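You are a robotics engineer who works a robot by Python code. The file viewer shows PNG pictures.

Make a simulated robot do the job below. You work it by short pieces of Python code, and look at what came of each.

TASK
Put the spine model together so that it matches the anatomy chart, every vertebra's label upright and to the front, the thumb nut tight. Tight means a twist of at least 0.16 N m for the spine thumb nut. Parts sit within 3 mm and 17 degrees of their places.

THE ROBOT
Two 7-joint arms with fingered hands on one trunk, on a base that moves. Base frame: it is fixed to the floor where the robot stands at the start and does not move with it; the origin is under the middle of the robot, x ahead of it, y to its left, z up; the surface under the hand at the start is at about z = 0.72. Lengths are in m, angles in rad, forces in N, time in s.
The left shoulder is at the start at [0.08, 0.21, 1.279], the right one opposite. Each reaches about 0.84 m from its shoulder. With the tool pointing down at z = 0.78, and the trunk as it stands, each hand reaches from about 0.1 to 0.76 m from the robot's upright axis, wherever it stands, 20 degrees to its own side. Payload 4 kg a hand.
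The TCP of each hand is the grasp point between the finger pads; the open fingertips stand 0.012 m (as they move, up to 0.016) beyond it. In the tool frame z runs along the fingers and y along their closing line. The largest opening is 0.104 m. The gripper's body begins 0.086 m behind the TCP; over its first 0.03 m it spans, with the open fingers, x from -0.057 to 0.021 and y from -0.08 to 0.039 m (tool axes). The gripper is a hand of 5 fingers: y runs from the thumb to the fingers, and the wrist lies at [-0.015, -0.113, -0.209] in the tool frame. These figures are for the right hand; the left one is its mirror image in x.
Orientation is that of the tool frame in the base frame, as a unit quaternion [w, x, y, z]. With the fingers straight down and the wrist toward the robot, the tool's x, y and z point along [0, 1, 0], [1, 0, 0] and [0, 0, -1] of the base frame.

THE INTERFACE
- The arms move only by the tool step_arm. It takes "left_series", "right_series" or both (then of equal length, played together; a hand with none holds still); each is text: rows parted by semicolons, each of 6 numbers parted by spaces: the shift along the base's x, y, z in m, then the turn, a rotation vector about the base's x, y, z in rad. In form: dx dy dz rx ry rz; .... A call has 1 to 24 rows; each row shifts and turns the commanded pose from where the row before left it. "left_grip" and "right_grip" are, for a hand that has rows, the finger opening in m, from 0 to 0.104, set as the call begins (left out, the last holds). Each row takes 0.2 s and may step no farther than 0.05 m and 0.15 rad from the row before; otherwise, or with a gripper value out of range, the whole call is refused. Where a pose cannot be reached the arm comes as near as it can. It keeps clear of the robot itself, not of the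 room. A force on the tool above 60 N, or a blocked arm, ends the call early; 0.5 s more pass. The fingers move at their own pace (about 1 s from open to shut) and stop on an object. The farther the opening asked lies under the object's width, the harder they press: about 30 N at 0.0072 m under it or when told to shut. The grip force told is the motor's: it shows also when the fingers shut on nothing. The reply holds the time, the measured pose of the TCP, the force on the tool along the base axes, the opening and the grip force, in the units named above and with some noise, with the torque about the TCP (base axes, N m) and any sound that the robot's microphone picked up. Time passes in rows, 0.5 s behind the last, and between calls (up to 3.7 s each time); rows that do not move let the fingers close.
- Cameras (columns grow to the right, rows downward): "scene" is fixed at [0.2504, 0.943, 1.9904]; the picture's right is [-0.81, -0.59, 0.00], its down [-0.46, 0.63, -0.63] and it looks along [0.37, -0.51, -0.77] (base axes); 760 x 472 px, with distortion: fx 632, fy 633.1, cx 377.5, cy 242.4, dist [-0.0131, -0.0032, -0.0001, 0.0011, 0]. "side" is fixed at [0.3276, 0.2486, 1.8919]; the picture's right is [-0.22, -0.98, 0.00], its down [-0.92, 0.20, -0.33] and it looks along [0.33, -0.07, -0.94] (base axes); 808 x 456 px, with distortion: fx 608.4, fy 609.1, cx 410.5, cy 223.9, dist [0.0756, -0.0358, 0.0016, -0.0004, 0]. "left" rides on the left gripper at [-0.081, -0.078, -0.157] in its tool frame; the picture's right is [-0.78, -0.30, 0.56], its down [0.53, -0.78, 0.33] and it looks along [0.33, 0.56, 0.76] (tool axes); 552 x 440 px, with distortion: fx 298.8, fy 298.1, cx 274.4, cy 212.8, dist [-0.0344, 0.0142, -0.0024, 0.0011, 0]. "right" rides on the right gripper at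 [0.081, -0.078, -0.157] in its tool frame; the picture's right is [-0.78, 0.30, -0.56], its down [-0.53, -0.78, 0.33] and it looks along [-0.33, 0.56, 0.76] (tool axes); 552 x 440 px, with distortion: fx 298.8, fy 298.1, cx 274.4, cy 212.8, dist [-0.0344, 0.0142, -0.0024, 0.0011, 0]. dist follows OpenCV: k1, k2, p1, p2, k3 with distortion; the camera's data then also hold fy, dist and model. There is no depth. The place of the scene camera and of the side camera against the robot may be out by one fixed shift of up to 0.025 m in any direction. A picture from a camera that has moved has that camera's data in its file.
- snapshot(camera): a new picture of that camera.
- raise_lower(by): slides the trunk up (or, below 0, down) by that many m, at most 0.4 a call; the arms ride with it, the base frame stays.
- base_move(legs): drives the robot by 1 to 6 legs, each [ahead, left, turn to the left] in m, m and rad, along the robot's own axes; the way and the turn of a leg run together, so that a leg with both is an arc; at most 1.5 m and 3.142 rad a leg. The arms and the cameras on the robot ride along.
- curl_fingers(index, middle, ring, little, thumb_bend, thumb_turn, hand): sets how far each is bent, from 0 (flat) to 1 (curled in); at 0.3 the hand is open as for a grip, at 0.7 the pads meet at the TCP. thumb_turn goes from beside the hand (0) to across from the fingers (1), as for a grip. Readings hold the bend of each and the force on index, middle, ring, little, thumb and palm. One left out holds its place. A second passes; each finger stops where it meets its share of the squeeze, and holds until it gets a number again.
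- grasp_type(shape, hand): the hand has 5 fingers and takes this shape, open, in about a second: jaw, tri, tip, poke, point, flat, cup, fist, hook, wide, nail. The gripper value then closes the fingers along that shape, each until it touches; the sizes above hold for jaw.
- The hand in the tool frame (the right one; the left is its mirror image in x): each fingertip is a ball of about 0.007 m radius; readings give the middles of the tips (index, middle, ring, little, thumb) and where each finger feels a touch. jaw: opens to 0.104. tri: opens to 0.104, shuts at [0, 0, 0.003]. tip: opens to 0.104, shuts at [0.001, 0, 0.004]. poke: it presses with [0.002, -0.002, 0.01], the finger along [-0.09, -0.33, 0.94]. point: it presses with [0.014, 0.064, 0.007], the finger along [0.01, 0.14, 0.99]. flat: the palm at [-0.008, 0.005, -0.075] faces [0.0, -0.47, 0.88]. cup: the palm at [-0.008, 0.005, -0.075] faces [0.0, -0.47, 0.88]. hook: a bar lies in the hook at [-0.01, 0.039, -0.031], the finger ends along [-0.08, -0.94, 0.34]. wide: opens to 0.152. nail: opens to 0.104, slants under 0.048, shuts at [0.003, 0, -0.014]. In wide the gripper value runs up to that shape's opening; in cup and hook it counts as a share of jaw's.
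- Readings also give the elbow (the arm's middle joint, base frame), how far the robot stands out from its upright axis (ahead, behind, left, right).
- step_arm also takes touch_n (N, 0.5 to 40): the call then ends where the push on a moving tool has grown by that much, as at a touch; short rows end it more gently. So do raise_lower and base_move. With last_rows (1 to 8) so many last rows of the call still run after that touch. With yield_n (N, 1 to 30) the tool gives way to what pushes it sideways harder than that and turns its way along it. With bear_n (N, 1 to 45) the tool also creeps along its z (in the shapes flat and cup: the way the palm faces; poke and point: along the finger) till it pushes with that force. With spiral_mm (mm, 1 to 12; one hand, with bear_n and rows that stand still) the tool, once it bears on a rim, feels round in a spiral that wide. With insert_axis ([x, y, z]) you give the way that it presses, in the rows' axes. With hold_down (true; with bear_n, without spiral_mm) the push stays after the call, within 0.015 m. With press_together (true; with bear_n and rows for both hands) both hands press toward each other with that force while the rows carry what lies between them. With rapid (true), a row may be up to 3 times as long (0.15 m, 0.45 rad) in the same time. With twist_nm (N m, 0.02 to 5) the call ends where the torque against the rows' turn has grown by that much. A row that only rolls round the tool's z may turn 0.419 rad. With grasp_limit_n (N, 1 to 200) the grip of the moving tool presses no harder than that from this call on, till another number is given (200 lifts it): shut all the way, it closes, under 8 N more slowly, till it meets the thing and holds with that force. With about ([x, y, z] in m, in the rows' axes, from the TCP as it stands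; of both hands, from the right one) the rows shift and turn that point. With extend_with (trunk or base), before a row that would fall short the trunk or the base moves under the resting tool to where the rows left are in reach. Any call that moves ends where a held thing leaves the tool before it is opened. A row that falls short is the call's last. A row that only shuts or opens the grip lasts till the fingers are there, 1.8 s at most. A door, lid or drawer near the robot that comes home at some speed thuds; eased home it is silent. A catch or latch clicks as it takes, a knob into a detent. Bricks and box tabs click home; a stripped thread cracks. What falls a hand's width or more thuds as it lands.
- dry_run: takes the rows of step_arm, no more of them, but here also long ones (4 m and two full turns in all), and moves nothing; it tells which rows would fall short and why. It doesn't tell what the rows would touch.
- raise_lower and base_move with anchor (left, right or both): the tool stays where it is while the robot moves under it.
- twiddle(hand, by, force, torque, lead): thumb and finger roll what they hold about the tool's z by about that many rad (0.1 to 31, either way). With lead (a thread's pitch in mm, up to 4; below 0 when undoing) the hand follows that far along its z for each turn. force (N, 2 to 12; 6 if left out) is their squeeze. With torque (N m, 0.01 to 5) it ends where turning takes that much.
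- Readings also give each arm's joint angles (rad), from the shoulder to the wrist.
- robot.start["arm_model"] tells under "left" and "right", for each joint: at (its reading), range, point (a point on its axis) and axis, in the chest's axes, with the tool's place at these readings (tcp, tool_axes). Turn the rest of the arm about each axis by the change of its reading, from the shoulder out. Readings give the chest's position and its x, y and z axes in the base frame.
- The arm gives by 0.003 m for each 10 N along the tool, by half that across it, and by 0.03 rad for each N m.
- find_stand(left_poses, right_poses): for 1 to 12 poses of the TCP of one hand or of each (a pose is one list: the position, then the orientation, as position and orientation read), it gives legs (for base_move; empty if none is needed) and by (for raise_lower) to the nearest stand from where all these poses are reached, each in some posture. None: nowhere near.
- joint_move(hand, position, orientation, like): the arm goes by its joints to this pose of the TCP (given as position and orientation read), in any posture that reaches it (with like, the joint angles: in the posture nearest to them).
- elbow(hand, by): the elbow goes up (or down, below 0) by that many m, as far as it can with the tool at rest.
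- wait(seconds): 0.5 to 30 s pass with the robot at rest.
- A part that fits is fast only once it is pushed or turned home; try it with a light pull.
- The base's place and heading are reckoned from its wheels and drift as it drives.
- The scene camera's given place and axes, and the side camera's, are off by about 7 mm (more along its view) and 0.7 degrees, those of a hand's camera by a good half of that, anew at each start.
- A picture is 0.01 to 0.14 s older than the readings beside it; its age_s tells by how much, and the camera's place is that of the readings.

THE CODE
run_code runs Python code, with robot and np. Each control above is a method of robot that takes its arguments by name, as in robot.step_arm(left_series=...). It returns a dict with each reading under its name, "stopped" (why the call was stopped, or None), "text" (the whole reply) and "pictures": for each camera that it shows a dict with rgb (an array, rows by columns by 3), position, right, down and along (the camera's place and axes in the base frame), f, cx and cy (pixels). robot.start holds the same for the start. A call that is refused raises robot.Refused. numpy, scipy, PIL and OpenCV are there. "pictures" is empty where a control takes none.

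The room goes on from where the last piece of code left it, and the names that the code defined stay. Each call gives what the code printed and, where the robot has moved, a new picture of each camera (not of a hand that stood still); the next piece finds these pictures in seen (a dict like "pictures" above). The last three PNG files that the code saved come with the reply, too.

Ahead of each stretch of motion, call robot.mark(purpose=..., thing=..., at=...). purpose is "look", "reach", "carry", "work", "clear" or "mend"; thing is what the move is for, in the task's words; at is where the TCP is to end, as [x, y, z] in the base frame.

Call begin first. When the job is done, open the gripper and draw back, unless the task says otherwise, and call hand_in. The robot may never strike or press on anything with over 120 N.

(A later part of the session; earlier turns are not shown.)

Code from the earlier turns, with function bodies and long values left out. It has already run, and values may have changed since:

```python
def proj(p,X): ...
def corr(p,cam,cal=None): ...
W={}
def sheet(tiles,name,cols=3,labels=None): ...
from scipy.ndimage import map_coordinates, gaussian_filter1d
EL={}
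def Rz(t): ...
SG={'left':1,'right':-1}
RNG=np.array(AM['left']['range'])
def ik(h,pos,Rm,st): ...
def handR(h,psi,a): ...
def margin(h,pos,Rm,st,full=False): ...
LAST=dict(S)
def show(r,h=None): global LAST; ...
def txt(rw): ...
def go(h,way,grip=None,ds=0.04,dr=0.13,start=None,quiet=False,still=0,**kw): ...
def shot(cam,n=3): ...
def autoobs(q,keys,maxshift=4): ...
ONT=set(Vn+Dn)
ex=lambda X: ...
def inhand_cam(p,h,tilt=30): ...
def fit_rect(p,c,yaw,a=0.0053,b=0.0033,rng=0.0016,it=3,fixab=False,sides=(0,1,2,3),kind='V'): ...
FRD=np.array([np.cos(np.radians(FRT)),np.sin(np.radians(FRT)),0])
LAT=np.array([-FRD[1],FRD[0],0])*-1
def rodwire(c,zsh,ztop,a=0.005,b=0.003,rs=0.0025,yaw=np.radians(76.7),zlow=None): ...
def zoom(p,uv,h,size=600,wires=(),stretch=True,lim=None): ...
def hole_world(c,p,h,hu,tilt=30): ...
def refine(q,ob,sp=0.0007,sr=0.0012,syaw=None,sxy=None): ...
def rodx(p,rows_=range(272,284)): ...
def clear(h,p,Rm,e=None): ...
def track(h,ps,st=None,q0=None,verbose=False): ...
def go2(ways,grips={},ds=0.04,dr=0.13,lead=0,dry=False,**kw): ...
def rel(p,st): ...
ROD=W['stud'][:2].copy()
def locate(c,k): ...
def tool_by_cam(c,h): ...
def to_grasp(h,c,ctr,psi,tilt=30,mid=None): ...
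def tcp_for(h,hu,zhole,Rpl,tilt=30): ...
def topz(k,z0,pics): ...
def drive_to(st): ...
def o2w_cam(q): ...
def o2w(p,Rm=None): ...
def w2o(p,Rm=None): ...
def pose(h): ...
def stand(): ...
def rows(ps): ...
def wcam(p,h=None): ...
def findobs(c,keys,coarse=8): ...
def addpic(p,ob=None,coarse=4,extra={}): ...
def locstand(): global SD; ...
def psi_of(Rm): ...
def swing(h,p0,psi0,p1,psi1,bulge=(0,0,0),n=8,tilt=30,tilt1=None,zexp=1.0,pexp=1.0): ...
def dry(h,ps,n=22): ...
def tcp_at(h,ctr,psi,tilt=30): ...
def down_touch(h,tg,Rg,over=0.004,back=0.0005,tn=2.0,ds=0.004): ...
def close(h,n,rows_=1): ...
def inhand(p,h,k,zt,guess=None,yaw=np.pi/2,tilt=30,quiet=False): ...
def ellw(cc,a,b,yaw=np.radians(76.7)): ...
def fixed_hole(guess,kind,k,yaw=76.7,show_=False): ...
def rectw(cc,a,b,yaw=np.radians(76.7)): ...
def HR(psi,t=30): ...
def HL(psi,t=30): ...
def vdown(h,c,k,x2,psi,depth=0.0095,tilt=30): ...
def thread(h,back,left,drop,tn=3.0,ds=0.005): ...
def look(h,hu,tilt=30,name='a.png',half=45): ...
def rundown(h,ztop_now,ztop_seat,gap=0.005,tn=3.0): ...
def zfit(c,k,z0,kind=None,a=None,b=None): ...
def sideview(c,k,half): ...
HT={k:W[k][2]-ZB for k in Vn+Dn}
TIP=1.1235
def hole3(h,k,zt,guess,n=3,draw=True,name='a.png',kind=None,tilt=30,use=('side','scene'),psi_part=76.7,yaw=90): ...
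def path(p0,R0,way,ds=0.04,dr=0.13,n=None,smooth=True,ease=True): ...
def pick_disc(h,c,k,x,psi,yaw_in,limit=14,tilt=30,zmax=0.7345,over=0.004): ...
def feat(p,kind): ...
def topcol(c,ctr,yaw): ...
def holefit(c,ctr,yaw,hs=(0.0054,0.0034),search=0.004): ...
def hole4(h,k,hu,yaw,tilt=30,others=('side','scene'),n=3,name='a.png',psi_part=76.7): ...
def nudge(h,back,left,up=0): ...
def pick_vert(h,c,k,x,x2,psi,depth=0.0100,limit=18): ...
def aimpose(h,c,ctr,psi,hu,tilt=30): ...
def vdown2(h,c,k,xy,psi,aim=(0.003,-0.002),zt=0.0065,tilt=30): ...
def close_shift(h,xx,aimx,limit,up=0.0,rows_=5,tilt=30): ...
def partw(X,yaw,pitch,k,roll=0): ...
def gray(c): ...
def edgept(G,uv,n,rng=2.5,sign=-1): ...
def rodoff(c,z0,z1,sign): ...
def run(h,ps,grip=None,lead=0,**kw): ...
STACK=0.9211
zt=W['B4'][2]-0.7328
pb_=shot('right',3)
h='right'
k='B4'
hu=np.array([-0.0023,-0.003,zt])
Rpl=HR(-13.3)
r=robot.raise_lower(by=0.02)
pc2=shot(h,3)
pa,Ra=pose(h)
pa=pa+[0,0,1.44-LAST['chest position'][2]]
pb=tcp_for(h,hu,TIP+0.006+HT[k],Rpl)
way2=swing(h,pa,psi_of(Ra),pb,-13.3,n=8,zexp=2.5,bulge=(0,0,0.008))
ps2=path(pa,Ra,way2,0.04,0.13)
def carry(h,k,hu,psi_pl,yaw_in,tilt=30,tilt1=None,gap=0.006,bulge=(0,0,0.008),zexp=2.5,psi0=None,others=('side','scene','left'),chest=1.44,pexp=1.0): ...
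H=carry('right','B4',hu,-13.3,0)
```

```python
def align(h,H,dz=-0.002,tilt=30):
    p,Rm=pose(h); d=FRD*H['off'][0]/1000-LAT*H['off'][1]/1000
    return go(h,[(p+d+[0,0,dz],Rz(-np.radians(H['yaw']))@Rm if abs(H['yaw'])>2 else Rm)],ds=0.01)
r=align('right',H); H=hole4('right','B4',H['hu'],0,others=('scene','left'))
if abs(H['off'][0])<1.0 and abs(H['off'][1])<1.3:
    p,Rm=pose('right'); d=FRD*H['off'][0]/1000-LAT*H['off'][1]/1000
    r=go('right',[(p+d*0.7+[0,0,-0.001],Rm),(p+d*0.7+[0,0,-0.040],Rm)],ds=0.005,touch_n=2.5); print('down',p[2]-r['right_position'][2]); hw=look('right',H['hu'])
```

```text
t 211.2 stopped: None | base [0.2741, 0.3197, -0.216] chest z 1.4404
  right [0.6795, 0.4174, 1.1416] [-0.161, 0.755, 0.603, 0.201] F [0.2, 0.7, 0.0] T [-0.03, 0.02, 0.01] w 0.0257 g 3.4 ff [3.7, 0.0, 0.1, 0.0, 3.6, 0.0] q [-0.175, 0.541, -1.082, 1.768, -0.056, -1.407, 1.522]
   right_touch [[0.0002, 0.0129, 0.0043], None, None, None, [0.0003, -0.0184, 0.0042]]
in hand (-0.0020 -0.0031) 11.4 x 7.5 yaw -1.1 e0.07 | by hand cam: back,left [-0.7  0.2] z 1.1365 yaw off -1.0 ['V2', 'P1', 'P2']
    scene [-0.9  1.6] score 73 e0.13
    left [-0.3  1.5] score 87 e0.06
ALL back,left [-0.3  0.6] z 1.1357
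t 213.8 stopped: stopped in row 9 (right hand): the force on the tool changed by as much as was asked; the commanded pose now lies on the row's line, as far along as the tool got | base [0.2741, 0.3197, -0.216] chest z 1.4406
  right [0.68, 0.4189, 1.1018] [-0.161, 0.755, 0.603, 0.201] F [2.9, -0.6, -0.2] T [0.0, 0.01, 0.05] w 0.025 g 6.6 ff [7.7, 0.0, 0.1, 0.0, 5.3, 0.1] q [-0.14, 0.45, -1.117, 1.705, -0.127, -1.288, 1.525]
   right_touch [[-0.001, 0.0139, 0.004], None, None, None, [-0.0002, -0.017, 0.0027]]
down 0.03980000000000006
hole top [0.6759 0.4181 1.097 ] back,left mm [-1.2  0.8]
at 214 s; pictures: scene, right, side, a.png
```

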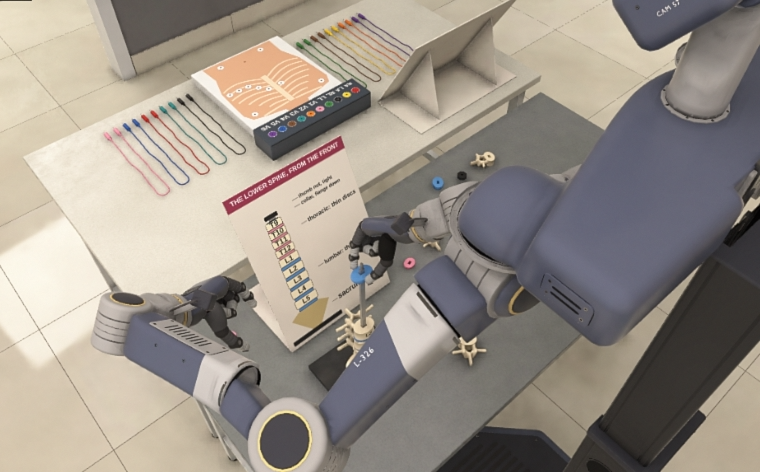

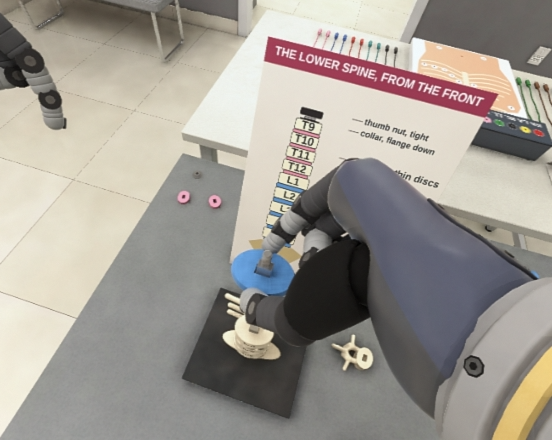

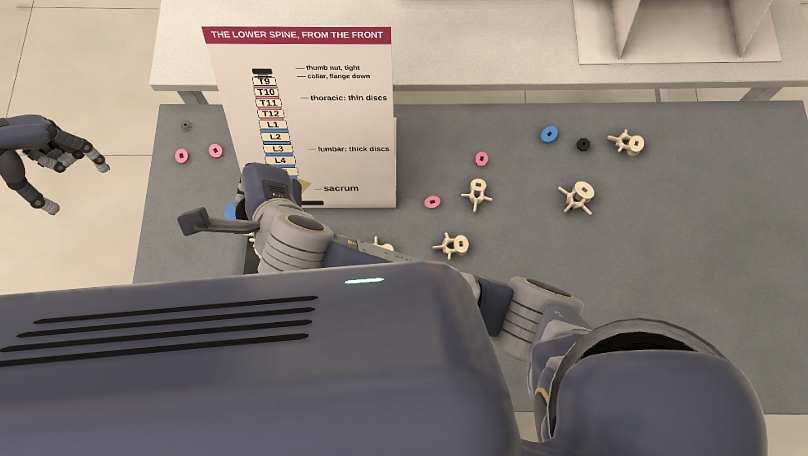

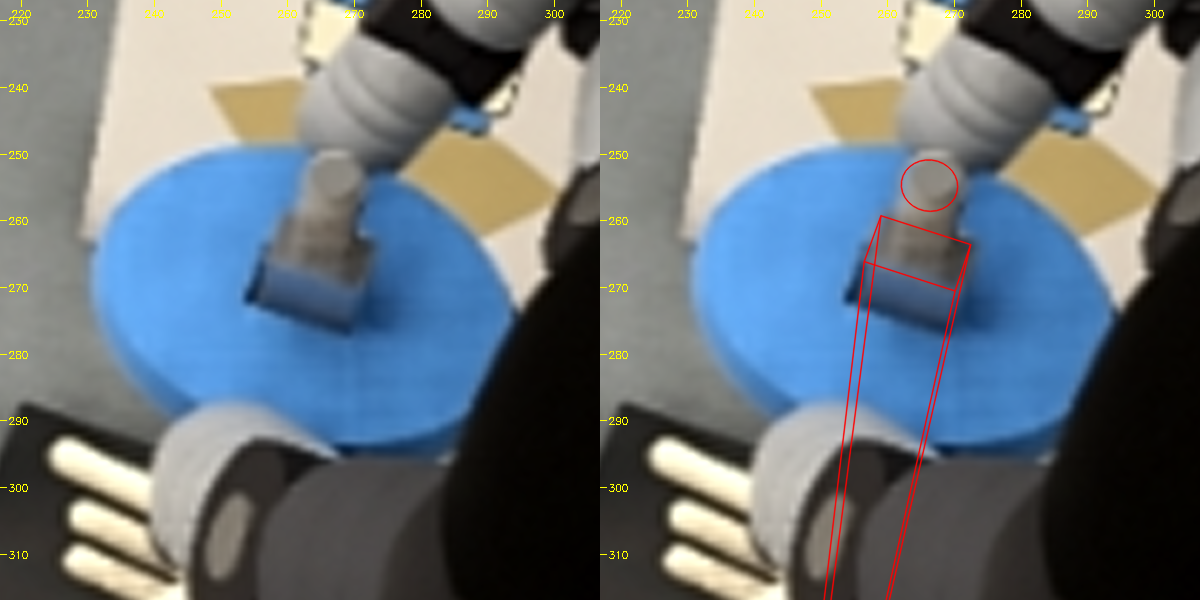

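```python
r=nudge('right',1.5,-0.5)
r=rundown('right',hw[2],STACK+HT['B4']+0.0003,tn=2.5)
pr0=shot('right',3); pl_=shot('left',3); pc0=shot('scene',5)
X=np.r_[ROD,STACK+HT['B4']]
sheet([zoom(wcam(pr0),proj(wcam(pr0),X)[0],60),zoom(wcam(pl_),proj(wcam(pl_),X-[0,0,0.02])[0],55),zoom(corr(pc0,'scene'),proj(corr(pc0,'scene'),X-[0,0,0.02])[0],30)],'a.png',3)
```

```text
t 214.5 stopped: None | base [0.2741, 0.3197, -0.216] chest z 1.4409
  right [0.6808, 0.417, 1.1035] [-0.162, 0.755, 0.603, 0.201] F [0.0, 0.2, 0.4] T [0.01, -0.02, -0.03] w 0.0264 g 3.2 ff [4.5, 0.0, 0.0, 0.1, 4.2, 0.0] q [-0.138, 0.454, -1.114, 1.703, -0.122, -1.286, 1.522]
   right_touch [[-0.0003, 0.0132, 0.0036], None, None, None, [0.0004, -0.0176, 0.0036]]
clearance at the seat [0.016  0.1729 0.2155] other arm [0.1883 0.188  0.2343] chest then 1.2752105865801
t 217.0 stopped: None | base [0.2741, 0.3197, -0.216] chest z 1.2802
  right [0.679, 0.4174, 0.944] [-0.161, 0.755, 0.603, 0.201] F [-0.3, -0.2, 0.2] T [-0.03, -0.05, 0.01] w 0.0278 g 3.6 ff [3.1, 0.0, 0.0, 0.0, 3.0, 0.0] q [-0.138, 0.452, -1.11, 1.705, -0.124, -1.288, 1.518]
   right_touch [[-0.0014, 0.0131, 0.0039], None, None, None, [-0.0001, -0.0188, 0.0042]]
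t 218.3 stopped: the force on the tool changed by as much as was asked; the commanded pose is now the measured one | base [0.2741, 0.3197, -0.216] chest z 1.2727
  right [0.6807, 0.4177, 0.9375] [-0.161, 0.755, 0.603, 0.201] F [0.5, 1.3, 1.2] T [0.0, 0.02, 0.04] w 0.0277 g 3.3 ff [3.3, 0.0, 0.1, 0.0, 3.3, 0.1] q [-0.143, 0.456, -1.105, 1.703, -0.12, -1.288, 1.515]
   right_touch [[-0.0007, 0.0135, 0.0039], None, None, None, [0.0003, -0.018, 0.0026]]
top of part at 0.9310271185068255 expected 0.9313377050869256
at 218 s; pictures: scene, right, left, side, a.png
```

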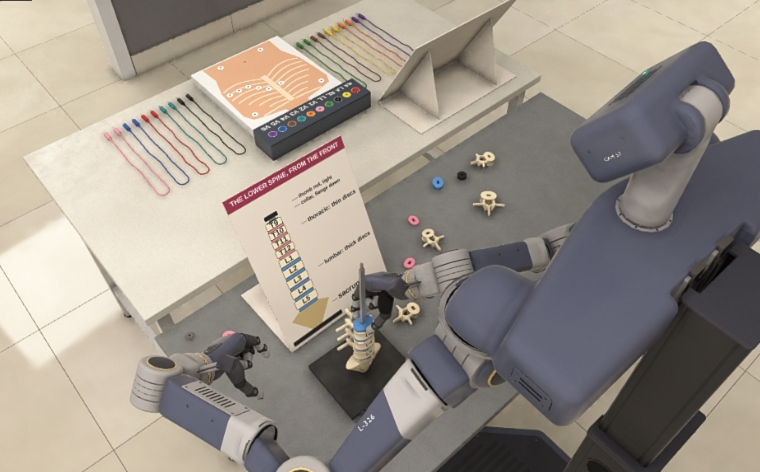

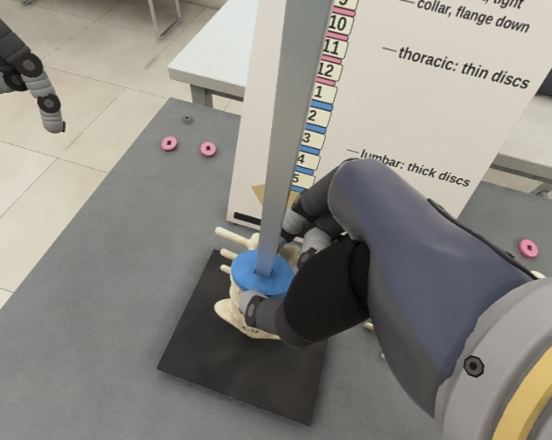

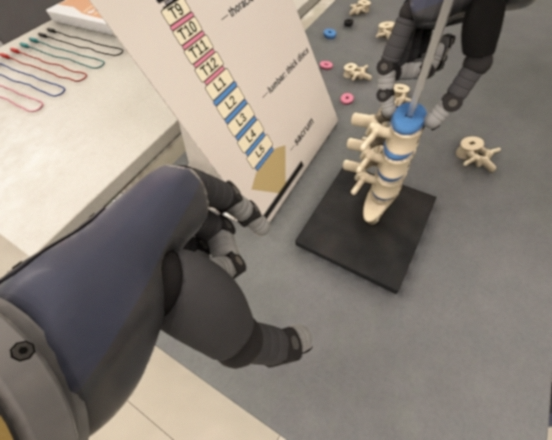

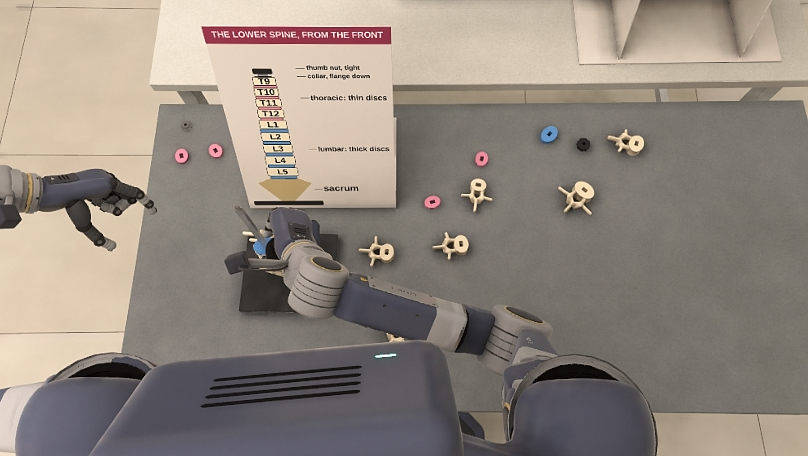

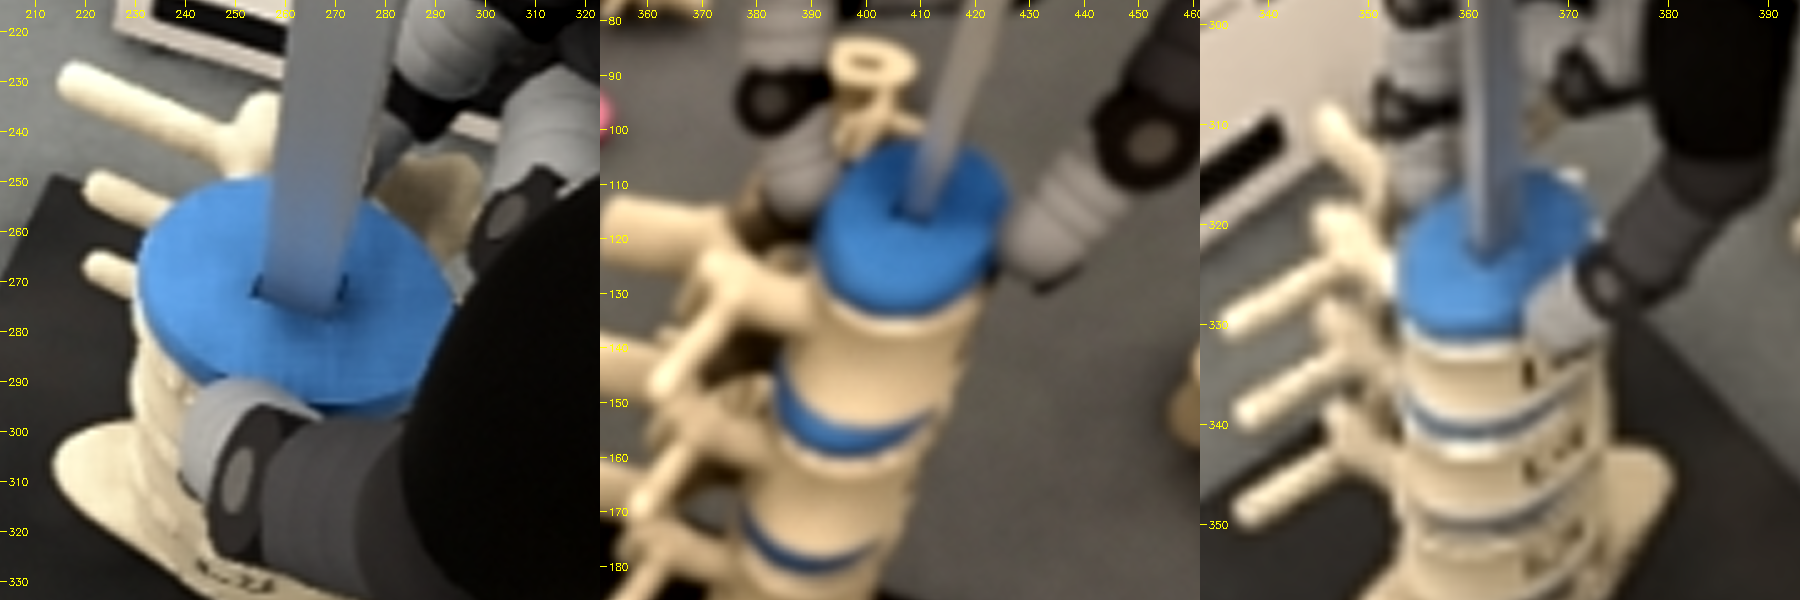

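```python
STACK=0.9311; h='right'; st=stand(); print(RNG.T)
p0,R0=pose(h); pV,RV=tcp_at(h,W['V6']+[0,0,-0.010],-147); ph=pV+[0,0,0.034]
for z in (1.1,1.15,1.2,1.25): print(z,margin(h,pV,RV,(*st[:3],z),True))
Q,E,w,sh=ik(h,pV,RV,(*st[:3],1.18)); m=np.minimum(Q-RNG[:,0],RNG[:,1]-Q).min(1)
for j in np.argsort(-m)[:40:4]: print(Q[j].round(2),E[j].round(2),m[j].round(2))
dz=st[3]-1.18
w0=[(p0+[0,0,0.014]-LAT*0.004,R0),(p0+[0,0,0.02]-LAT*0.04,R0)]
way=w0+swing(h,w0[-1][0],-13.3,ph+[0,0,dz],-147,n=10,pexp=1.2)
ps=path(p0,R0,way,0.04,0.13); tr=track(h,ps[1:],verbose=True); print(len(ps),tr); print(dry(h,ps))
```

```text
[[-1.8675 -1.1519 -2.5656  0.0349 -2.8623 -2.0071 -3.002 ]
 [ 1.8675  2.1642  2.5656  2.5656  2.8623  2.0071  3.002 ]]
1.1 (np.float64(0.7551368587131804), array([-0.4523,  1.0192,  1.3629,  1.0051, -1.802 , -1.2288,  2.1894]), array([0.5461, 0.1743, 0.9393]))
1.15 (np.float64(0.6196863119907602), array([-0.3078,  0.7958,  0.9296,  0.8697, -1.4283, -1.3602,  2.3086]), array([0.5078, 0.131 , 0.9315]))
1.2 (np.float64(0.4339598079922805), array([ 0.0809,  0.6761,  0.    ,  0.684 , -0.8024, -1.4992,  2.5608]), array([0.4683, 0.0461, 0.9535]))
1.25 (np.float64(0.15549440194603226), array([ 0.2629,  0.7967, -0.8159,  0.4055, -0.1629, -1.4182,  2.8403]), array([ 0.4785, -0.011 ,  1.0305]))
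[-0.36  1.    1.56  0.77  1.11  1.09 -0.71] [0.55 0.15 1.02] 0.73
[-0.36  1.03  1.63  0.77  1.03  1.07 -0.69] [0.56 0.15 1.03] 0.73
[-0.35  0.9   1.29  0.77  1.38  1.19 -0.74] [0.53 0.15 0.99] 0.73
[-0.29  0.8   0.99  0.77  1.64  1.29 -0.75] [0.51 0.13 0.96] 0.71
[-0.22  0.74  0.75  0.77  1.83  1.37 -0.74] [0.5  0.11 0.95] 0.64
[-0.32  0.85  1.15  0.77 -1.63 -1.24  2.39] [0.52 0.14 0.98] 0.61
[-0.35  0.9   1.29  0.77 -1.76 -1.19  2.4 ] [0.53 0.15 0.99] 0.6
[-0.19  0.73  0.66  0.77 -1.25 -1.39  2.41] [0.49 0.1  0.95] 0.59
[-0.36  0.97  1.5   0.77 -1.97 -1.11  2.42] [0.55 0.15 1.01] 0.58
[-0.12  0.7   0.48  0.77 -1.12 -1.44  2.43] [0.48 0.09 0.94] 0.56
[0.679 0.41  0.946] [-0.12  0.49 -1.13  1.72 -0.09 -1.32  1.52] [0.43 0.07 1.  ] [0.02  0.177 0.224]
[0.678 0.39  0.953] [-0.01  0.48 -1.19  1.79 -0.06 -1.33  1.48] [0.43 0.05 1.  ] [0.029 0.177 0.223]
[0.687 0.356 0.953] [ 0.1   0.41 -1.18  1.83 -0.09 -1.32  1.42] [0.4  0.04 0.99] [0.047 0.163 0.215]
[0.704 0.322 0.948] [ 0.15  0.35 -1.12  1.84 -0.13 -1.31  1.38] [0.38 0.05 0.99] [0.065 0.141 0.208]
[0.722 0.288 0.943] [ 0.23  0.34 -1.13  1.82 -0.16 -1.31  1.41] [0.38 0.04 0.99] [0.078 0.118 0.208]
[0.738 0.253 0.938] [ 0.3   0.34 -1.13  1.8  -0.18 -1.3   1.45] [0.37 0.04 0.99] [0.101 0.097 0.207]
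[0.752 0.217 0.933] [ 0.35  0.34 -1.12  1.78 -0.21 -1.31  1.49] [0.37 0.03 0.99] [0.128 0.077 0.207]
[0.765 0.181 0.928] [ 0.39  0.34 -1.09  1.75 -0.24 -1.31  1.54] [0.37 0.03 0.99] [0.158 0.067 0.205]
[0.775 0.144 0.923] [ 0.41  0.35 -1.06  1.72 -0.27 -1.32  1.59] [0.37 0.03 0.99] [0.189 0.077 0.2  ]
[0.782 0.106 0.918] [ 0.43  0.36 -1.01  1.67 -0.3  -1.34  1.65] [0.37 0.03 0.99] [0.204 0.092 0.195]
[0.787 0.07  0.913] [ 0.43  0.37 -0.96  1.63 -0.34 -1.36  1.71] [0.37 0.02 0.99] [0.219 0.096 0.19 ]
[0.79  0.034 0.908] [ 0.43  0.39 -0.91  1.58 -0.37 -1.38  1.78] [0.38 0.02 0.99] [0.234 0.11  0.186]
[ 0.79  -0.     0.903] [ 0.42  0.41 -0.86  1.53 -0.4  -1.4   1.85] [0.38 0.02 0.99] [0.25  0.131 0.181]
[ 0.787 -0.032  0.898] [ 0.41  0.43 -0.81  1.47 -0.43 -1.43  1.92] [0.39 0.02 0.99] [0.266 0.152 0.176]
[ 0.783 -0.062  0.894] [ 0.4   0.45 -0.76  1.41 -0.45 -1.47  1.99] [0.39 0.02 1.  ] [0.282 0.165 0.171]
[ 0.777 -0.09   0.889] [ 0.38  0.48 -0.71  1.35 -0.47 -1.5   2.06] [0.4  0.02 1.  ] [0.298 0.173 0.167]
[ 0.769 -0.116  0.885] [ 0.37  0.51 -0.67  1.28 -0.48 -1.54  2.14] [0.41 0.01 1.  ] [0.315 0.171 0.162]
[ 0.761 -0.138  0.88 ] [ 0.36  0.54 -0.63  1.21 -0.49 -1.58  2.22] [0.42 0.01 1.01] [0.331 0.169 0.158]
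[ 0.751 -0.159  0.876] [ 0.34  0.58 -0.59  1.13 -0.5  -1.62  2.3 ] [0.42 0.01 1.01] [0.347 0.17  0.153]
[ 0.741 -0.176  0.871] [ 0.33  0.62 -0.55  1.05 -0.5  -1.66  2.38] [0.43 0.   1.02] [0.364 0.171 0.149]
[ 0.73  -0.191  0.867] [ 0.32  0.66 -0.52  0.96 -0.49 -1.69  2.47] [0.45 0.   1.03] [0.377 0.175 0.145]
[ 0.724 -0.2    0.864] [ 0.31  0.69 -0.5   0.91 -0.48 -1.71  2.52] [ 0.45 -0.    1.03] [0.383 0.178 0.142]
[ 0.721 -0.203  0.863] [ 0.31  0.7  -0.49  0.88 -0.47 -1.72  2.55] [ 0.45 -0.    1.03] [0.386 0.18  0.141]
24 ('margin 0.29 jump 0.11', array([ 0.31,  0.7 , -0.49,  0.88, -0.47, -1.72,  2.55]), 'rod,chart,table', array([0.02 , 0.067, 0.141]))
every row is in reach
at 218 s; pictures: scene, side
```

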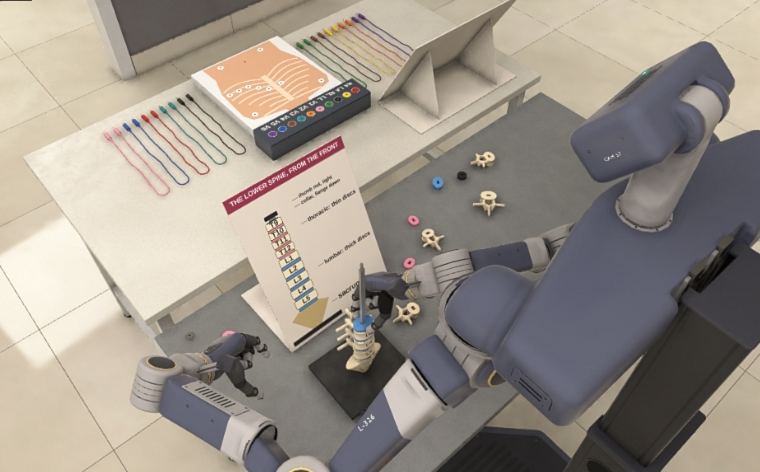

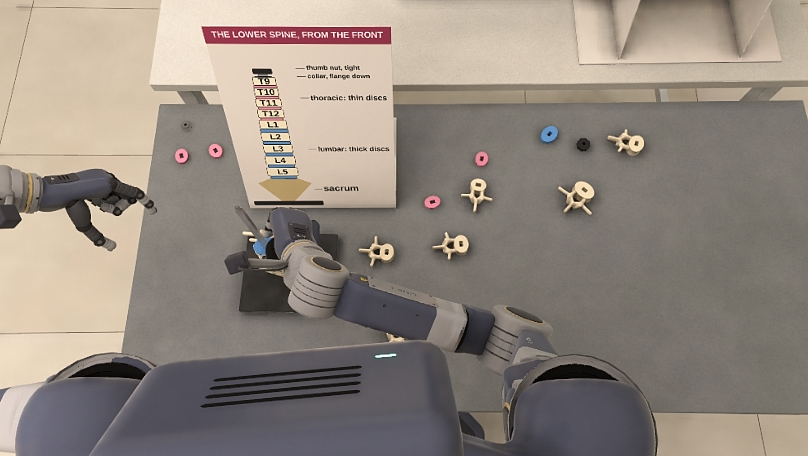

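```python
way=w0+swing(h,w0[-1][0],-13.3,ph+[0,0,dz],-147,n=10,pexp=1.3,bulge=(-0.05,0,0))
ps=path(p0,R0,way,0.04,0.13); tr=track(h,ps[1:]); print(len(ps),tr); print(dry(h,ps)); PS_L2=ps
q1=track(h,[(pV+[0,0,z],RV) for z in(0.034,0.017,0)],(*st[:3],1.18),tr[1]); print(q1)
pa=pV+[0,0,1.44-1.18]; pb=tcp_for(h,np.array([-0.003,-0.003,0.007]),TIP+0.006+HT['V6'],HR(76.7))
for bx,pe in [(-0.12,1.0),(-0.16,0.8),(-0.14,0.7)]:
    way2=swing(h,pa,-147,pb,76.7,n=14,zexp=2.5,bulge=(bx,-0.03,0.008),pexp=pe); ps2=path(pa,RV,way2,0.04,0.13)
    print(bx,pe,len(ps2),track(h,ps2[1:],(*st[:3],1.44),q1[1],verbose=(pe==0.8)))
```

```text
24 ('margin 0.34 jump 0.14', array([ 0.18,  0.67, -0.2 ,  0.88, -0.67, -1.67,  2.47]), 'rod,chart,table', array([0.02 , 0.103, 0.141]))
every row is in reach
('margin 0.34 jump 0.06', array([ 0.16,  0.67, -0.2 ,  0.77, -0.67, -1.58,  2.55]), 'rod,chart,table', array([0.368, 0.161, 0.014]))
-0.12 1.0 34 ('margin 0.33 jump 0.13', array([-0.51,  0.86, -0.18,  0.96,  0.95, -1.68, -0.57]), 'rod,chart,table', array([0.036, 0.115, 0.278]))
[ 0.724 -0.202  0.999] [ 0.17  0.66 -0.2   0.8  -0.68 -1.57  2.51] [0.46 0.03 1.19] [0.371 0.212 0.277]
[ 0.73  -0.198  1.004] [ 0.17  0.62 -0.21  0.87 -0.68 -1.54  2.44] [0.45 0.03 1.18] [0.37  0.215 0.281]
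[ 0.74  -0.193  1.011] [ 0.19  0.58 -0.22  0.96 -0.69 -1.49  2.32] [0.44 0.03 1.18] [0.37  0.222 0.289]
[ 0.749 -0.188  1.019] [ 0.21  0.54 -0.24  1.05 -0.68 -1.44  2.2 ] [0.43 0.04 1.17] [0.369 0.232 0.296]
[ 0.757 -0.179  1.027] [ 0.23  0.5  -0.26  1.13 -0.65 -1.38  2.09] [0.41 0.04 1.17] [0.369 0.241 0.304]
[ 0.764 -0.166  1.035] [ 0.25  0.45 -0.28  1.22 -0.62 -1.33  1.97] [0.4  0.04 1.16] [0.368 0.251 0.313]
[ 0.769 -0.15   1.044] [ 0.27  0.42 -0.3   1.31 -0.57 -1.29  1.85] [0.39 0.04 1.16] [0.367 0.262 0.322]
[ 0.774 -0.132  1.053] [ 0.29  0.38 -0.33  1.39 -0.52 -1.25  1.73] [0.38 0.05 1.15] [0.365 0.266 0.331]
[ 0.777 -0.111  1.062] [ 0.32  0.35 -0.36  1.46 -0.46 -1.22  1.61] [0.37 0.05 1.15] [0.361 0.252 0.339]
[ 0.78  -0.088  1.07 ] [ 0.34  0.32 -0.4   1.53 -0.39 -1.2   1.49] [0.37 0.05 1.15] [0.357 0.239 0.348]
[ 0.781 -0.063  1.078] [ 0.37  0.3  -0.43  1.59 -0.31 -1.18  1.37] [0.36 0.05 1.15] [0.353 0.225 0.356]
[ 0.78  -0.036  1.086] [ 0.39  0.27 -0.47  1.65 -0.24 -1.17  1.26] [0.35 0.05 1.15] [0.349 0.214 0.364]
[ 0.779 -0.008  1.094] [ 0.4   0.26 -0.5   1.7  -0.16 -1.17  1.14] [0.35 0.05 1.15] [0.344 0.205 0.366]
[0.776 0.021 1.101] [ 0.41  0.24 -0.53  1.74 -0.08 -1.17  1.04] [0.34 0.06 1.14] [0.34  0.2   0.365]
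[0.772 0.051 1.108] [ 0.42  0.24 -0.56  1.78  0.   -1.18  0.94] [0.34 0.06 1.14] [0.329 0.182 0.365]
[0.766 0.082 1.114] [ 0.4   0.23 -0.58  1.81  0.08 -1.2   0.84] [0.34 0.06 1.14] [0.303 0.165 0.364]
[0.759 0.112 1.12 ] [ 0.38  0.23 -0.58  1.84  0.15 -1.22  0.75] [0.34 0.06 1.14] [0.276 0.154 0.364]
[0.751 0.142 1.125] [ 0.34  0.23 -0.58  1.85  0.22 -1.24  0.67] [0.34 0.06 1.14] [0.25  0.151 0.365]
[0.743 0.172 1.13 ] [ 0.28  0.24 -0.56  1.86  0.29 -1.27  0.59] [0.35 0.06 1.14] [0.225 0.156 0.365]
[0.733 0.201 1.134] [ 0.22  0.25 -0.53  1.86  0.35 -1.3   0.52] [0.35 0.06 1.15] [0.201 0.168 0.366]
[0.724 0.229 1.138] [ 0.14  0.27 -0.5   1.85  0.41 -1.32  0.44] [0.36 0.07 1.15] [0.179 0.183 0.367]
[0.714 0.256 1.141] [ 0.07  0.3  -0.46  1.83  0.48 -1.35  0.37] [0.37 0.07 1.15] [0.158 0.198 0.368]
[0.704 0.281 1.144] [-0.01  0.32 -0.42  1.8   0.54 -1.38  0.3 ] [0.38 0.07 1.15] [0.138 0.213 0.37 ]
[0.695 0.304 1.146] [-0.09  0.36 -0.38  1.77  0.6  -1.41  0.22] [0.39 0.08 1.15] [0.11  0.228 0.373]
[0.687 0.326 1.148] [-0.16  0.4  -0.34  1.71  0.65 -1.44  0.15] [0.4  0.08 1.16] [0.084 0.236 0.377]
[0.68  0.345 1.149] [-0.23  0.45 -0.31  1.65  0.71 -1.48  0.06] [0.42 0.09 1.16] [0.062 0.243 0.382]
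[0.674 0.363 1.15 ] [-0.29  0.5  -0.28  1.58  0.77 -1.51 -0.02] [0.43 0.1  1.17] [0.045 0.249 0.388]
[0.671 0.378 1.15 ] [-0.34  0.56 -0.26  1.49  0.82 -1.54 -0.12] [0.45 0.11 1.18] [0.033 0.253 0.395]
[0.669 0.391 1.15 ] [-0.39  0.62 -0.23  1.38  0.86 -1.58 -0.22] [0.46 0.12 1.18] [0.029 0.255 0.405]
[0.671 0.403 1.15 ] [-0.44  0.7  -0.21  1.25  0.9  -1.61 -0.33] [0.48 0.13 1.2 ] [0.03  0.255 0.418]
[0.675 0.412 1.149] [-0.48  0.78 -0.19  1.11  0.93 -1.65 -0.45] [0.5  0.14 1.21] [0.035 0.251 0.426]
[0.679 0.417 1.148] [-0.5   0.84 -0.18  1.    0.94 -1.67 -0.53] [0.51 0.15 1.23] [0.038 0.242 0.426]
[0.68  0.419 1.148] [-0.51  0.86 -0.18  0.96  0.95 -1.68 -0.57] [0.51 0.16 1.23] [0.036 0.239 0.426]
-0.16 0.8 34 ('margin 0.33 jump 0.15', array([-0.51,  0.86, -0.18,  0.96,  0.95, -1.68, -0.57]), 'rod,chart,table', array([0.029, 0.151, 0.277]))
-0.14 0.7 34 ('margin 0.33 jump 0.15', array([-0.51,  0.86, -0.18,  0.96,  0.95, -1.68, -0.57]), 'rod,chart,table', array([0.029, 0.132, 0.276]))
at 218 s; pictures: scene, side
```

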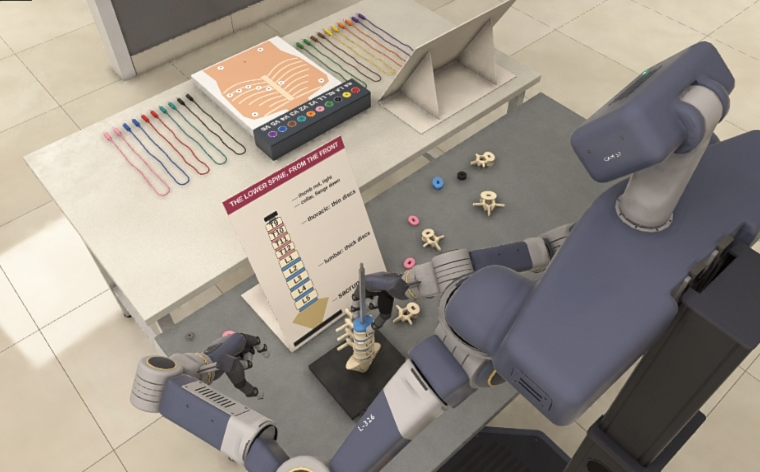

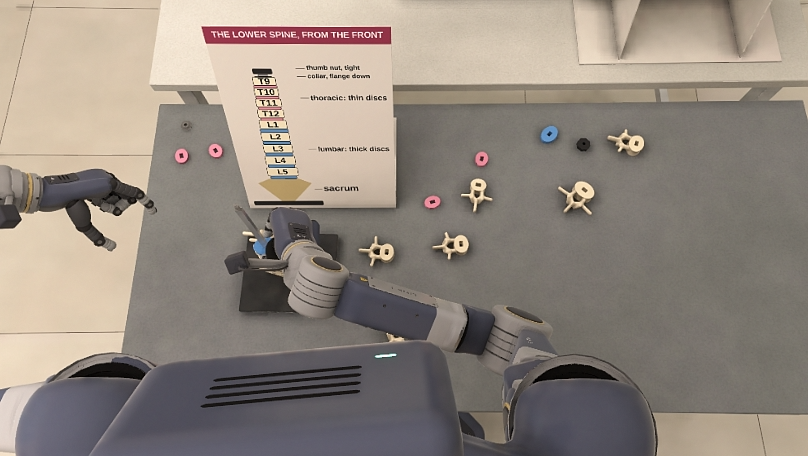

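```python
ps=PS_L2
robot.mark(purpose='clear',thing='thick blue disc',at=[float(v) for v in ps[3][0]])
r=run(h,ps[:4],grip=0.043,lead=2)
if not r['stopped']:
    robot.mark(purpose='reach',thing='vertebra L2',at=[float(v) for v in pV])
    r=run(h,ps[3:],grip=0.064)
    if not r['stopped']:
        r=robot.raise_lower(by=float(ph[2]-pose(h)[0][2])); show(r,h)
        p_=shot(h,3); print(addpic(p_).keys()); c=locstand(); x,x2=locate(c,'V6')
        ps0=shot('side',5); pc0=shot('scene',5); topz('B4',STACK,[ps0,pc0])
        sheet([zoom(c,proj(c,W['V6'])[0],60),zoom(corr(pc0,'scene'),proj(corr(pc0,'scene'),np.r_[ROD,0.89])[0],35)],'a.png',2)
```

```text
t 220.6 stopped: None | base [0.2741, 0.3197, -0.216] chest z 1.2732
  right [0.6816, 0.3567, 0.9504] [-0.157, 0.77, 0.583, 0.206] F [-0.1, 0.4, -0.3] T [-0.04, 0.0, 0.0] w 0.0431 g 0.1 ff [0.1, 0.0, 0.0, 0.0, 0.0, 0.0] q [0.072, 0.314, -1.105, 1.862, -0.136, -1.307, 1.339]
t 225.2 stopped: None | base [0.2741, 0.3197, -0.216] chest z 1.2727
  right [0.7249, -0.2003, 0.8625] [0.127, 0.849, -0.46, 0.229] F [0.0, 0.8, -0.5] T [0.01, 0.05, -0.01] w 0.0651 g 0.0 ff [0.0, 0.0, 0.0, 0.1, 0.0, 0.1] q [0.318, 0.695, -0.504, 0.892, -0.476, -1.721, 2.55]
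t 226.9 stopped: None | base [0.2741, 0.3197, -0.216] chest z 1.1803
  right [0.7251, -0.2017, 0.7727] [0.127, 0.849, -0.459, 0.229] F [0.2, 0.3, 0.3] T [0.01, 0.04, 0.0] w 0.0651 g 0.0 ff [0.1, 0.0, 0.0, 0.1, 0.1, 0.0] q [0.326, 0.698, -0.522, 0.897, -0.464, -1.726, 2.552]
dict_keys(['V5', 'V6'])
drift [-0.0005 -0.0023 -0.0058] last pic [-0.0005  0.0006 -0.001   0.0009  0.0004 -0.0005] ['V5', 'V6'] rms 0.54
V6 hole (0.7245 -0.2027) 11.2 x 7.4 yaw 31.6 | ell (0.7246 -0.2027) 43.3 x 32.3 yaw 33.4 map [ 0.7245 -0.2027  0.7433]
side (0.6770 0.4169) 43.5 x 32.8 yaw 70.3 0.1
scene (0.6764 0.4190) 44.5 x 34.1 yaw 88.8 0.17
top [0.6779 0.4174 0.9281] [array([0.04, 0.15]), array([-0.1 , -0.08])]
at 227 s; pictures: scene, right, left, side, a.png
```

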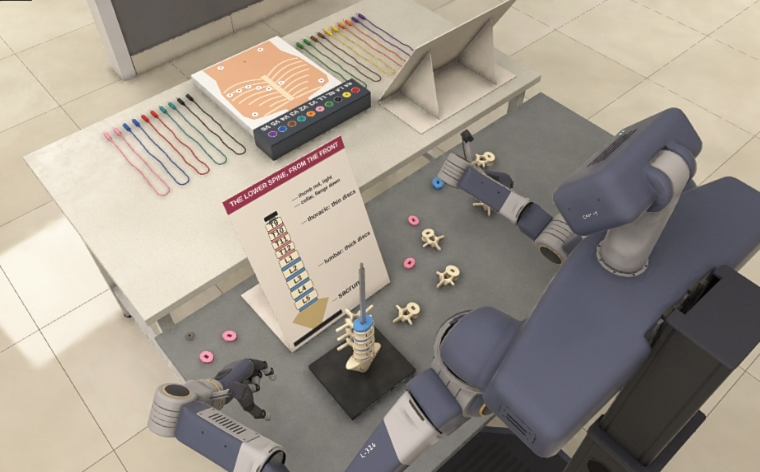

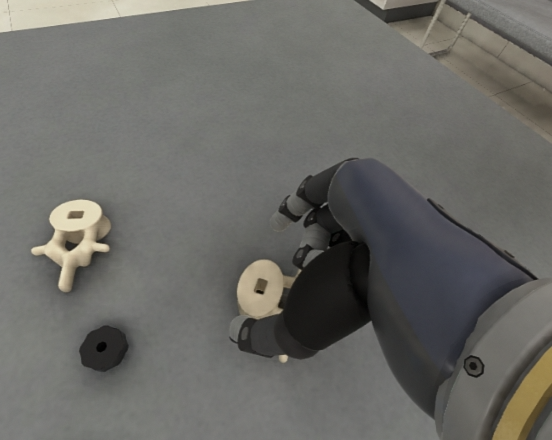

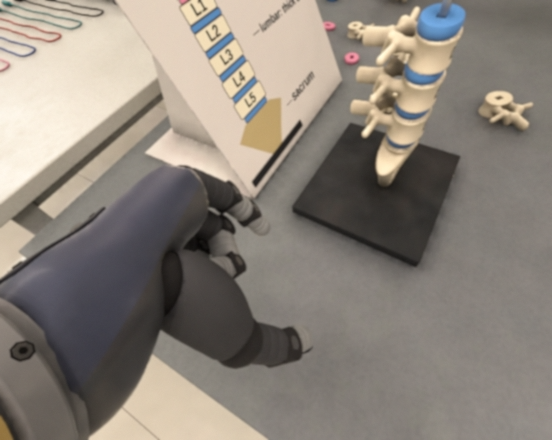

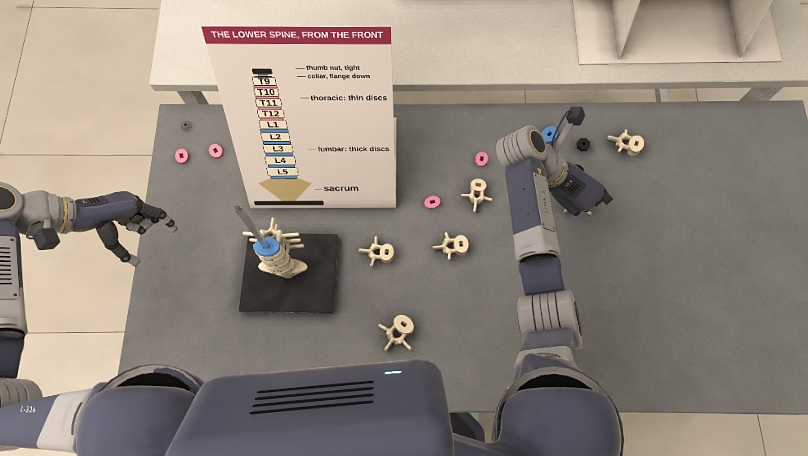

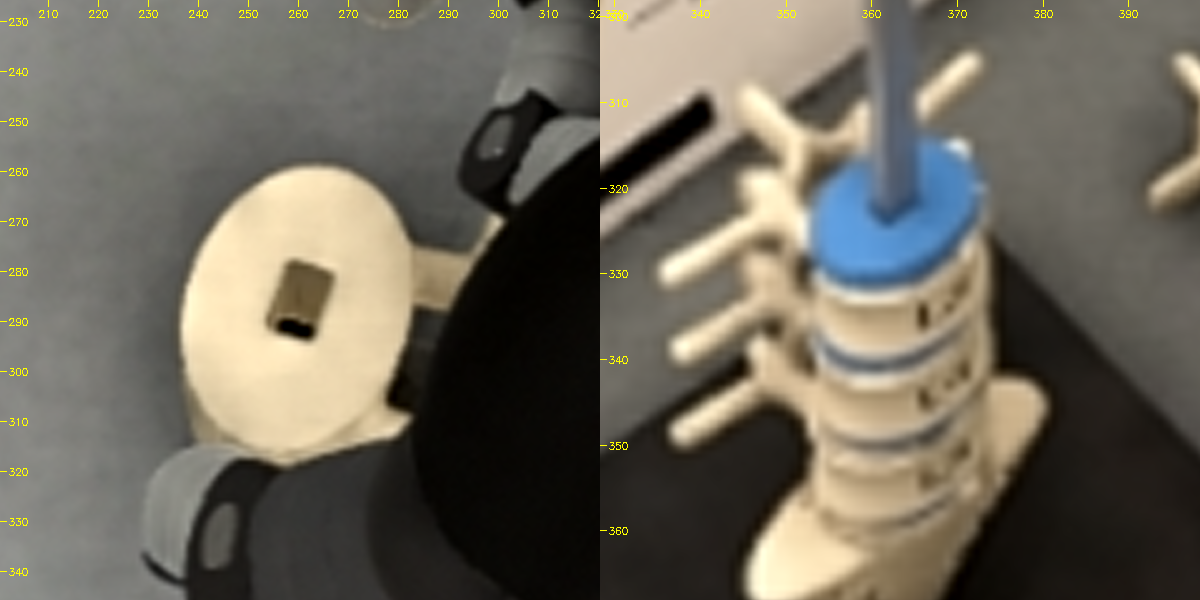

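```python
r,pa_,xx,zt=vdown2('right',c,'V6',(x+x2)/2,-147.3)
sheet([zoom(pa_,(270,275),70)],'a.png',1)
```

```text
t 229.1 stopped: None | base [0.2741, 0.3197, -0.216] chest z 1.1802
  right [0.728, -0.1978, 0.737] [0.122, 0.85, -0.46, 0.227] F [-0.7, 0.0, 0.4] T [0.03, -0.02, 0.01] w 0.0651 g 0.2 ff [0.1, 0.0, 0.0, 0.0, 0.1, 0.0] q [0.29, 0.7, -0.506, 0.775, -0.452, -1.641, 2.618]
target [ 0.7219 -0.202   0.738 ] at [ 0.7239 -0.2004  0.737 ]
in hand: hole (-0.0034 0.0002) 11.5 x 7.5 yaw 91.3 | ell (-0.0034 0.0001) 43.6 x 32.5 yaw 90.4 (43.3 x 32.2)
at 229 s; pictures: scene, right, side, a.png
```

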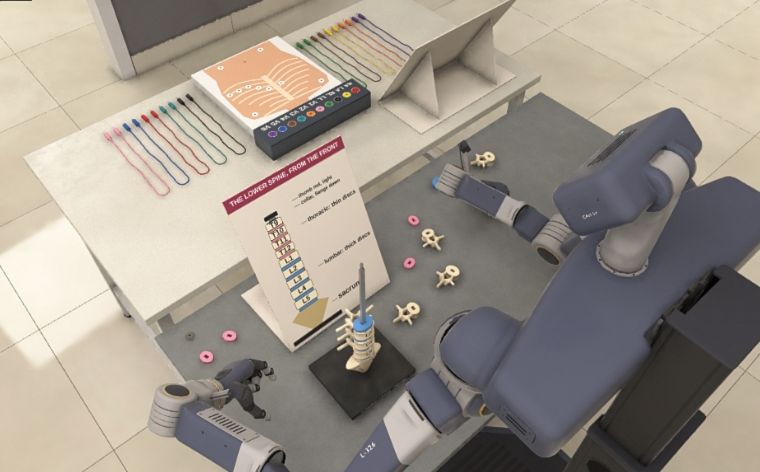

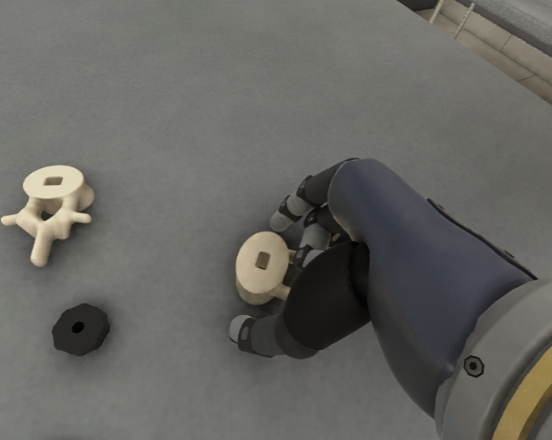

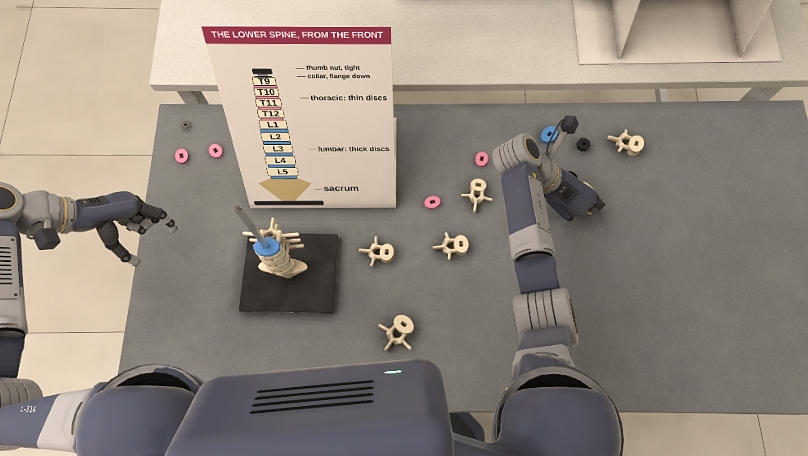

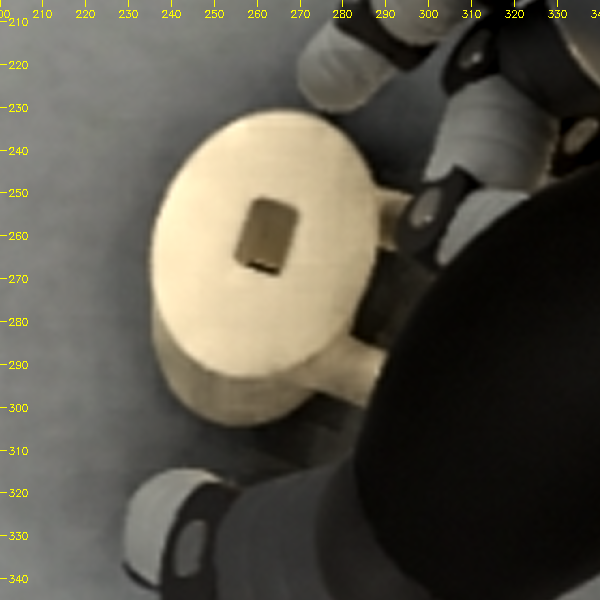

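```python
def close_shift(h,xx,aimx,limit,up=0.0,rows_=6,tilt=30,aimy=None):
    p,Rm=pose(h); Ru=handR(h,90,tilt); d=Rm@Ru.T@np.array([xx[0]-aimx*SG[h],0 if aimy is None else xx[1]-aimy,up])
    rw=rows([(p,Rm),(p+d,Rm)])+[np.zeros(6)]*rows_
    r=robot.step_arm(**{h+'_series':txt(rw),h+'_grip':0.0},grasp_limit_n=limit); show(r,h); return r
def pitchin(p,h,k,hu,tilt=30):
    "shift of the lower rim toward the open side, against the top face, in mm"
    q,Ru=inhand_cam(p,h,tilt); G=gray(q); a,b=EL[k][2],EL[k][3]; out=[]
    th=np.radians(np.linspace(8,48,11)); E=np.c_[SG[h]*b*np.cos(th),-a*np.sin(th),0*th]; N=np.c_[SG[h]*np.cos(th)/b,-np.sin(th)/a,0*th]; N/=np.linalg.norm(N,axis=1)[:,None]
    C=np.array(hu)+[0,0,-HT[k]]; t=np.linspace(-0.003,0.004,71); P=C+E[:,None]+np.array([SG[h],0,0])*t[None,:,None]; uv=proj(q,P.reshape(-1,3))
    im=q['f32']; F=im[...,0]-im[...,2]; g=map_coordinates(F,[uv[:,1],uv[:,0]],order=3).reshape(len(th),-1); D=-gaussian_filter1d(g,3,axis=1,order=1,mode='nearest')
    Tq=(P.reshape(-1,3)-q['position']); Tq=q['position']+Tq*((hu[2]-q['position'][2])/Tq[:,2])[:,None]; ins=(np.hypot((Tq[:,0]-hu[0])/(b+0.0008),(Tq[:,1]-hu[1])/(a+0.0008))<1).reshape(len(th),-1); D[ins]=0
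    return (t[D.argmax(1)]*1000).round(1)
h='right'; k='V6'
r=close_shift(h,xx,0.0032,7,aimy=-0.003)
zt=W[k][2]-r['right_position'][2]; pb_=shot(h,3); x,x2=inhand(pb_,h,k,zt); hu=np.r_[(x+x2)[:2]/2,zt]; print(zt,pitchin(pb_,h,k,hu))
if abs(hu[0]+0.003)<0.0013:
    robot.mark(purpose='carry',thing='vertebra L2',at=[float(v) for v in tcp_for(h,hu,STACK+HT[k],HR(76.7))])
    r=robot.raise_lower(by=0.02); show(r,h); pc2=shot(h,3); x,x2=inhand(pc2,h,k,zt); hu=np.r_[(x+x2)[:2]/2,zt]; print(pitchin(pc2,h,k,hu))
    sheet([zoom(pb_,(270,275),70),zoom(pc2,(270,275),70)],'a.png',2)
```

```text
t 230.9 stopped: None | base [0.2741, 0.3197, -0.216] chest z 1.1802
  right [0.7244, -0.2006, 0.7364] [0.122, 0.85, -0.46, 0.227] F [-0.6, 0.0, -0.2] T [0.03, -0.01, -0.03] w 0.0385 g 6.7 ff [6.7, 0.0, 0.0, 0.0, 6.6, 0.0] q [0.3, 0.689, -0.508, 0.789, -0.456, -1.639, 2.611]
   right_touch [[0.0004, 0.0198, 0.0037], None, None, None, [0.001, -0.0226, 0.0033]]
in hand: hole (-0.0030 -0.0019) 11.5 x 7.6 yaw 89.1 | ell (-0.0031 -0.0020) 43.7 x 32.6 yaw 88.9 (43.3 x 32.2)
0.006938916106267623 [2.3 1.7 1.1 0.8 0.8 0.6 0.6 0.7 0.8 0.7 0.8]
t 231.8 stopped: None | base [0.2741, 0.3197, -0.216] chest z 1.2003
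  right [0.7256, -0.1989, 0.7554] [0.122, 0.85, -0.46, 0.227] F [0.4, -0.6, 0.0] T [-0.02, 0.0, -0.01] w 0.038 g 6.7 ff [6.6, 0.0, 0.1, 0.0, 6.6, 0.1] q [0.3, 0.689, -0.513, 0.787, -0.452, -1.637, 2.615]
   right_touch [[0.0001, 0.02, 0.0042], None, None, None, [0.0001, -0.0232, 0.0033]]
in hand: hole (-0.0029 -0.0019) 11.5 x 7.5 yaw 89.7 | ell (-0.0030 -0.0020) 43.6 x 32.5 yaw 89.2 (43.3 x 32.2)
[2.3 1.7 1.1 1.3 1.  1.  1.1 1.2 1.1 1.2 1.2]
at 232 s; pictures: scene, right, left, side, a.png
```

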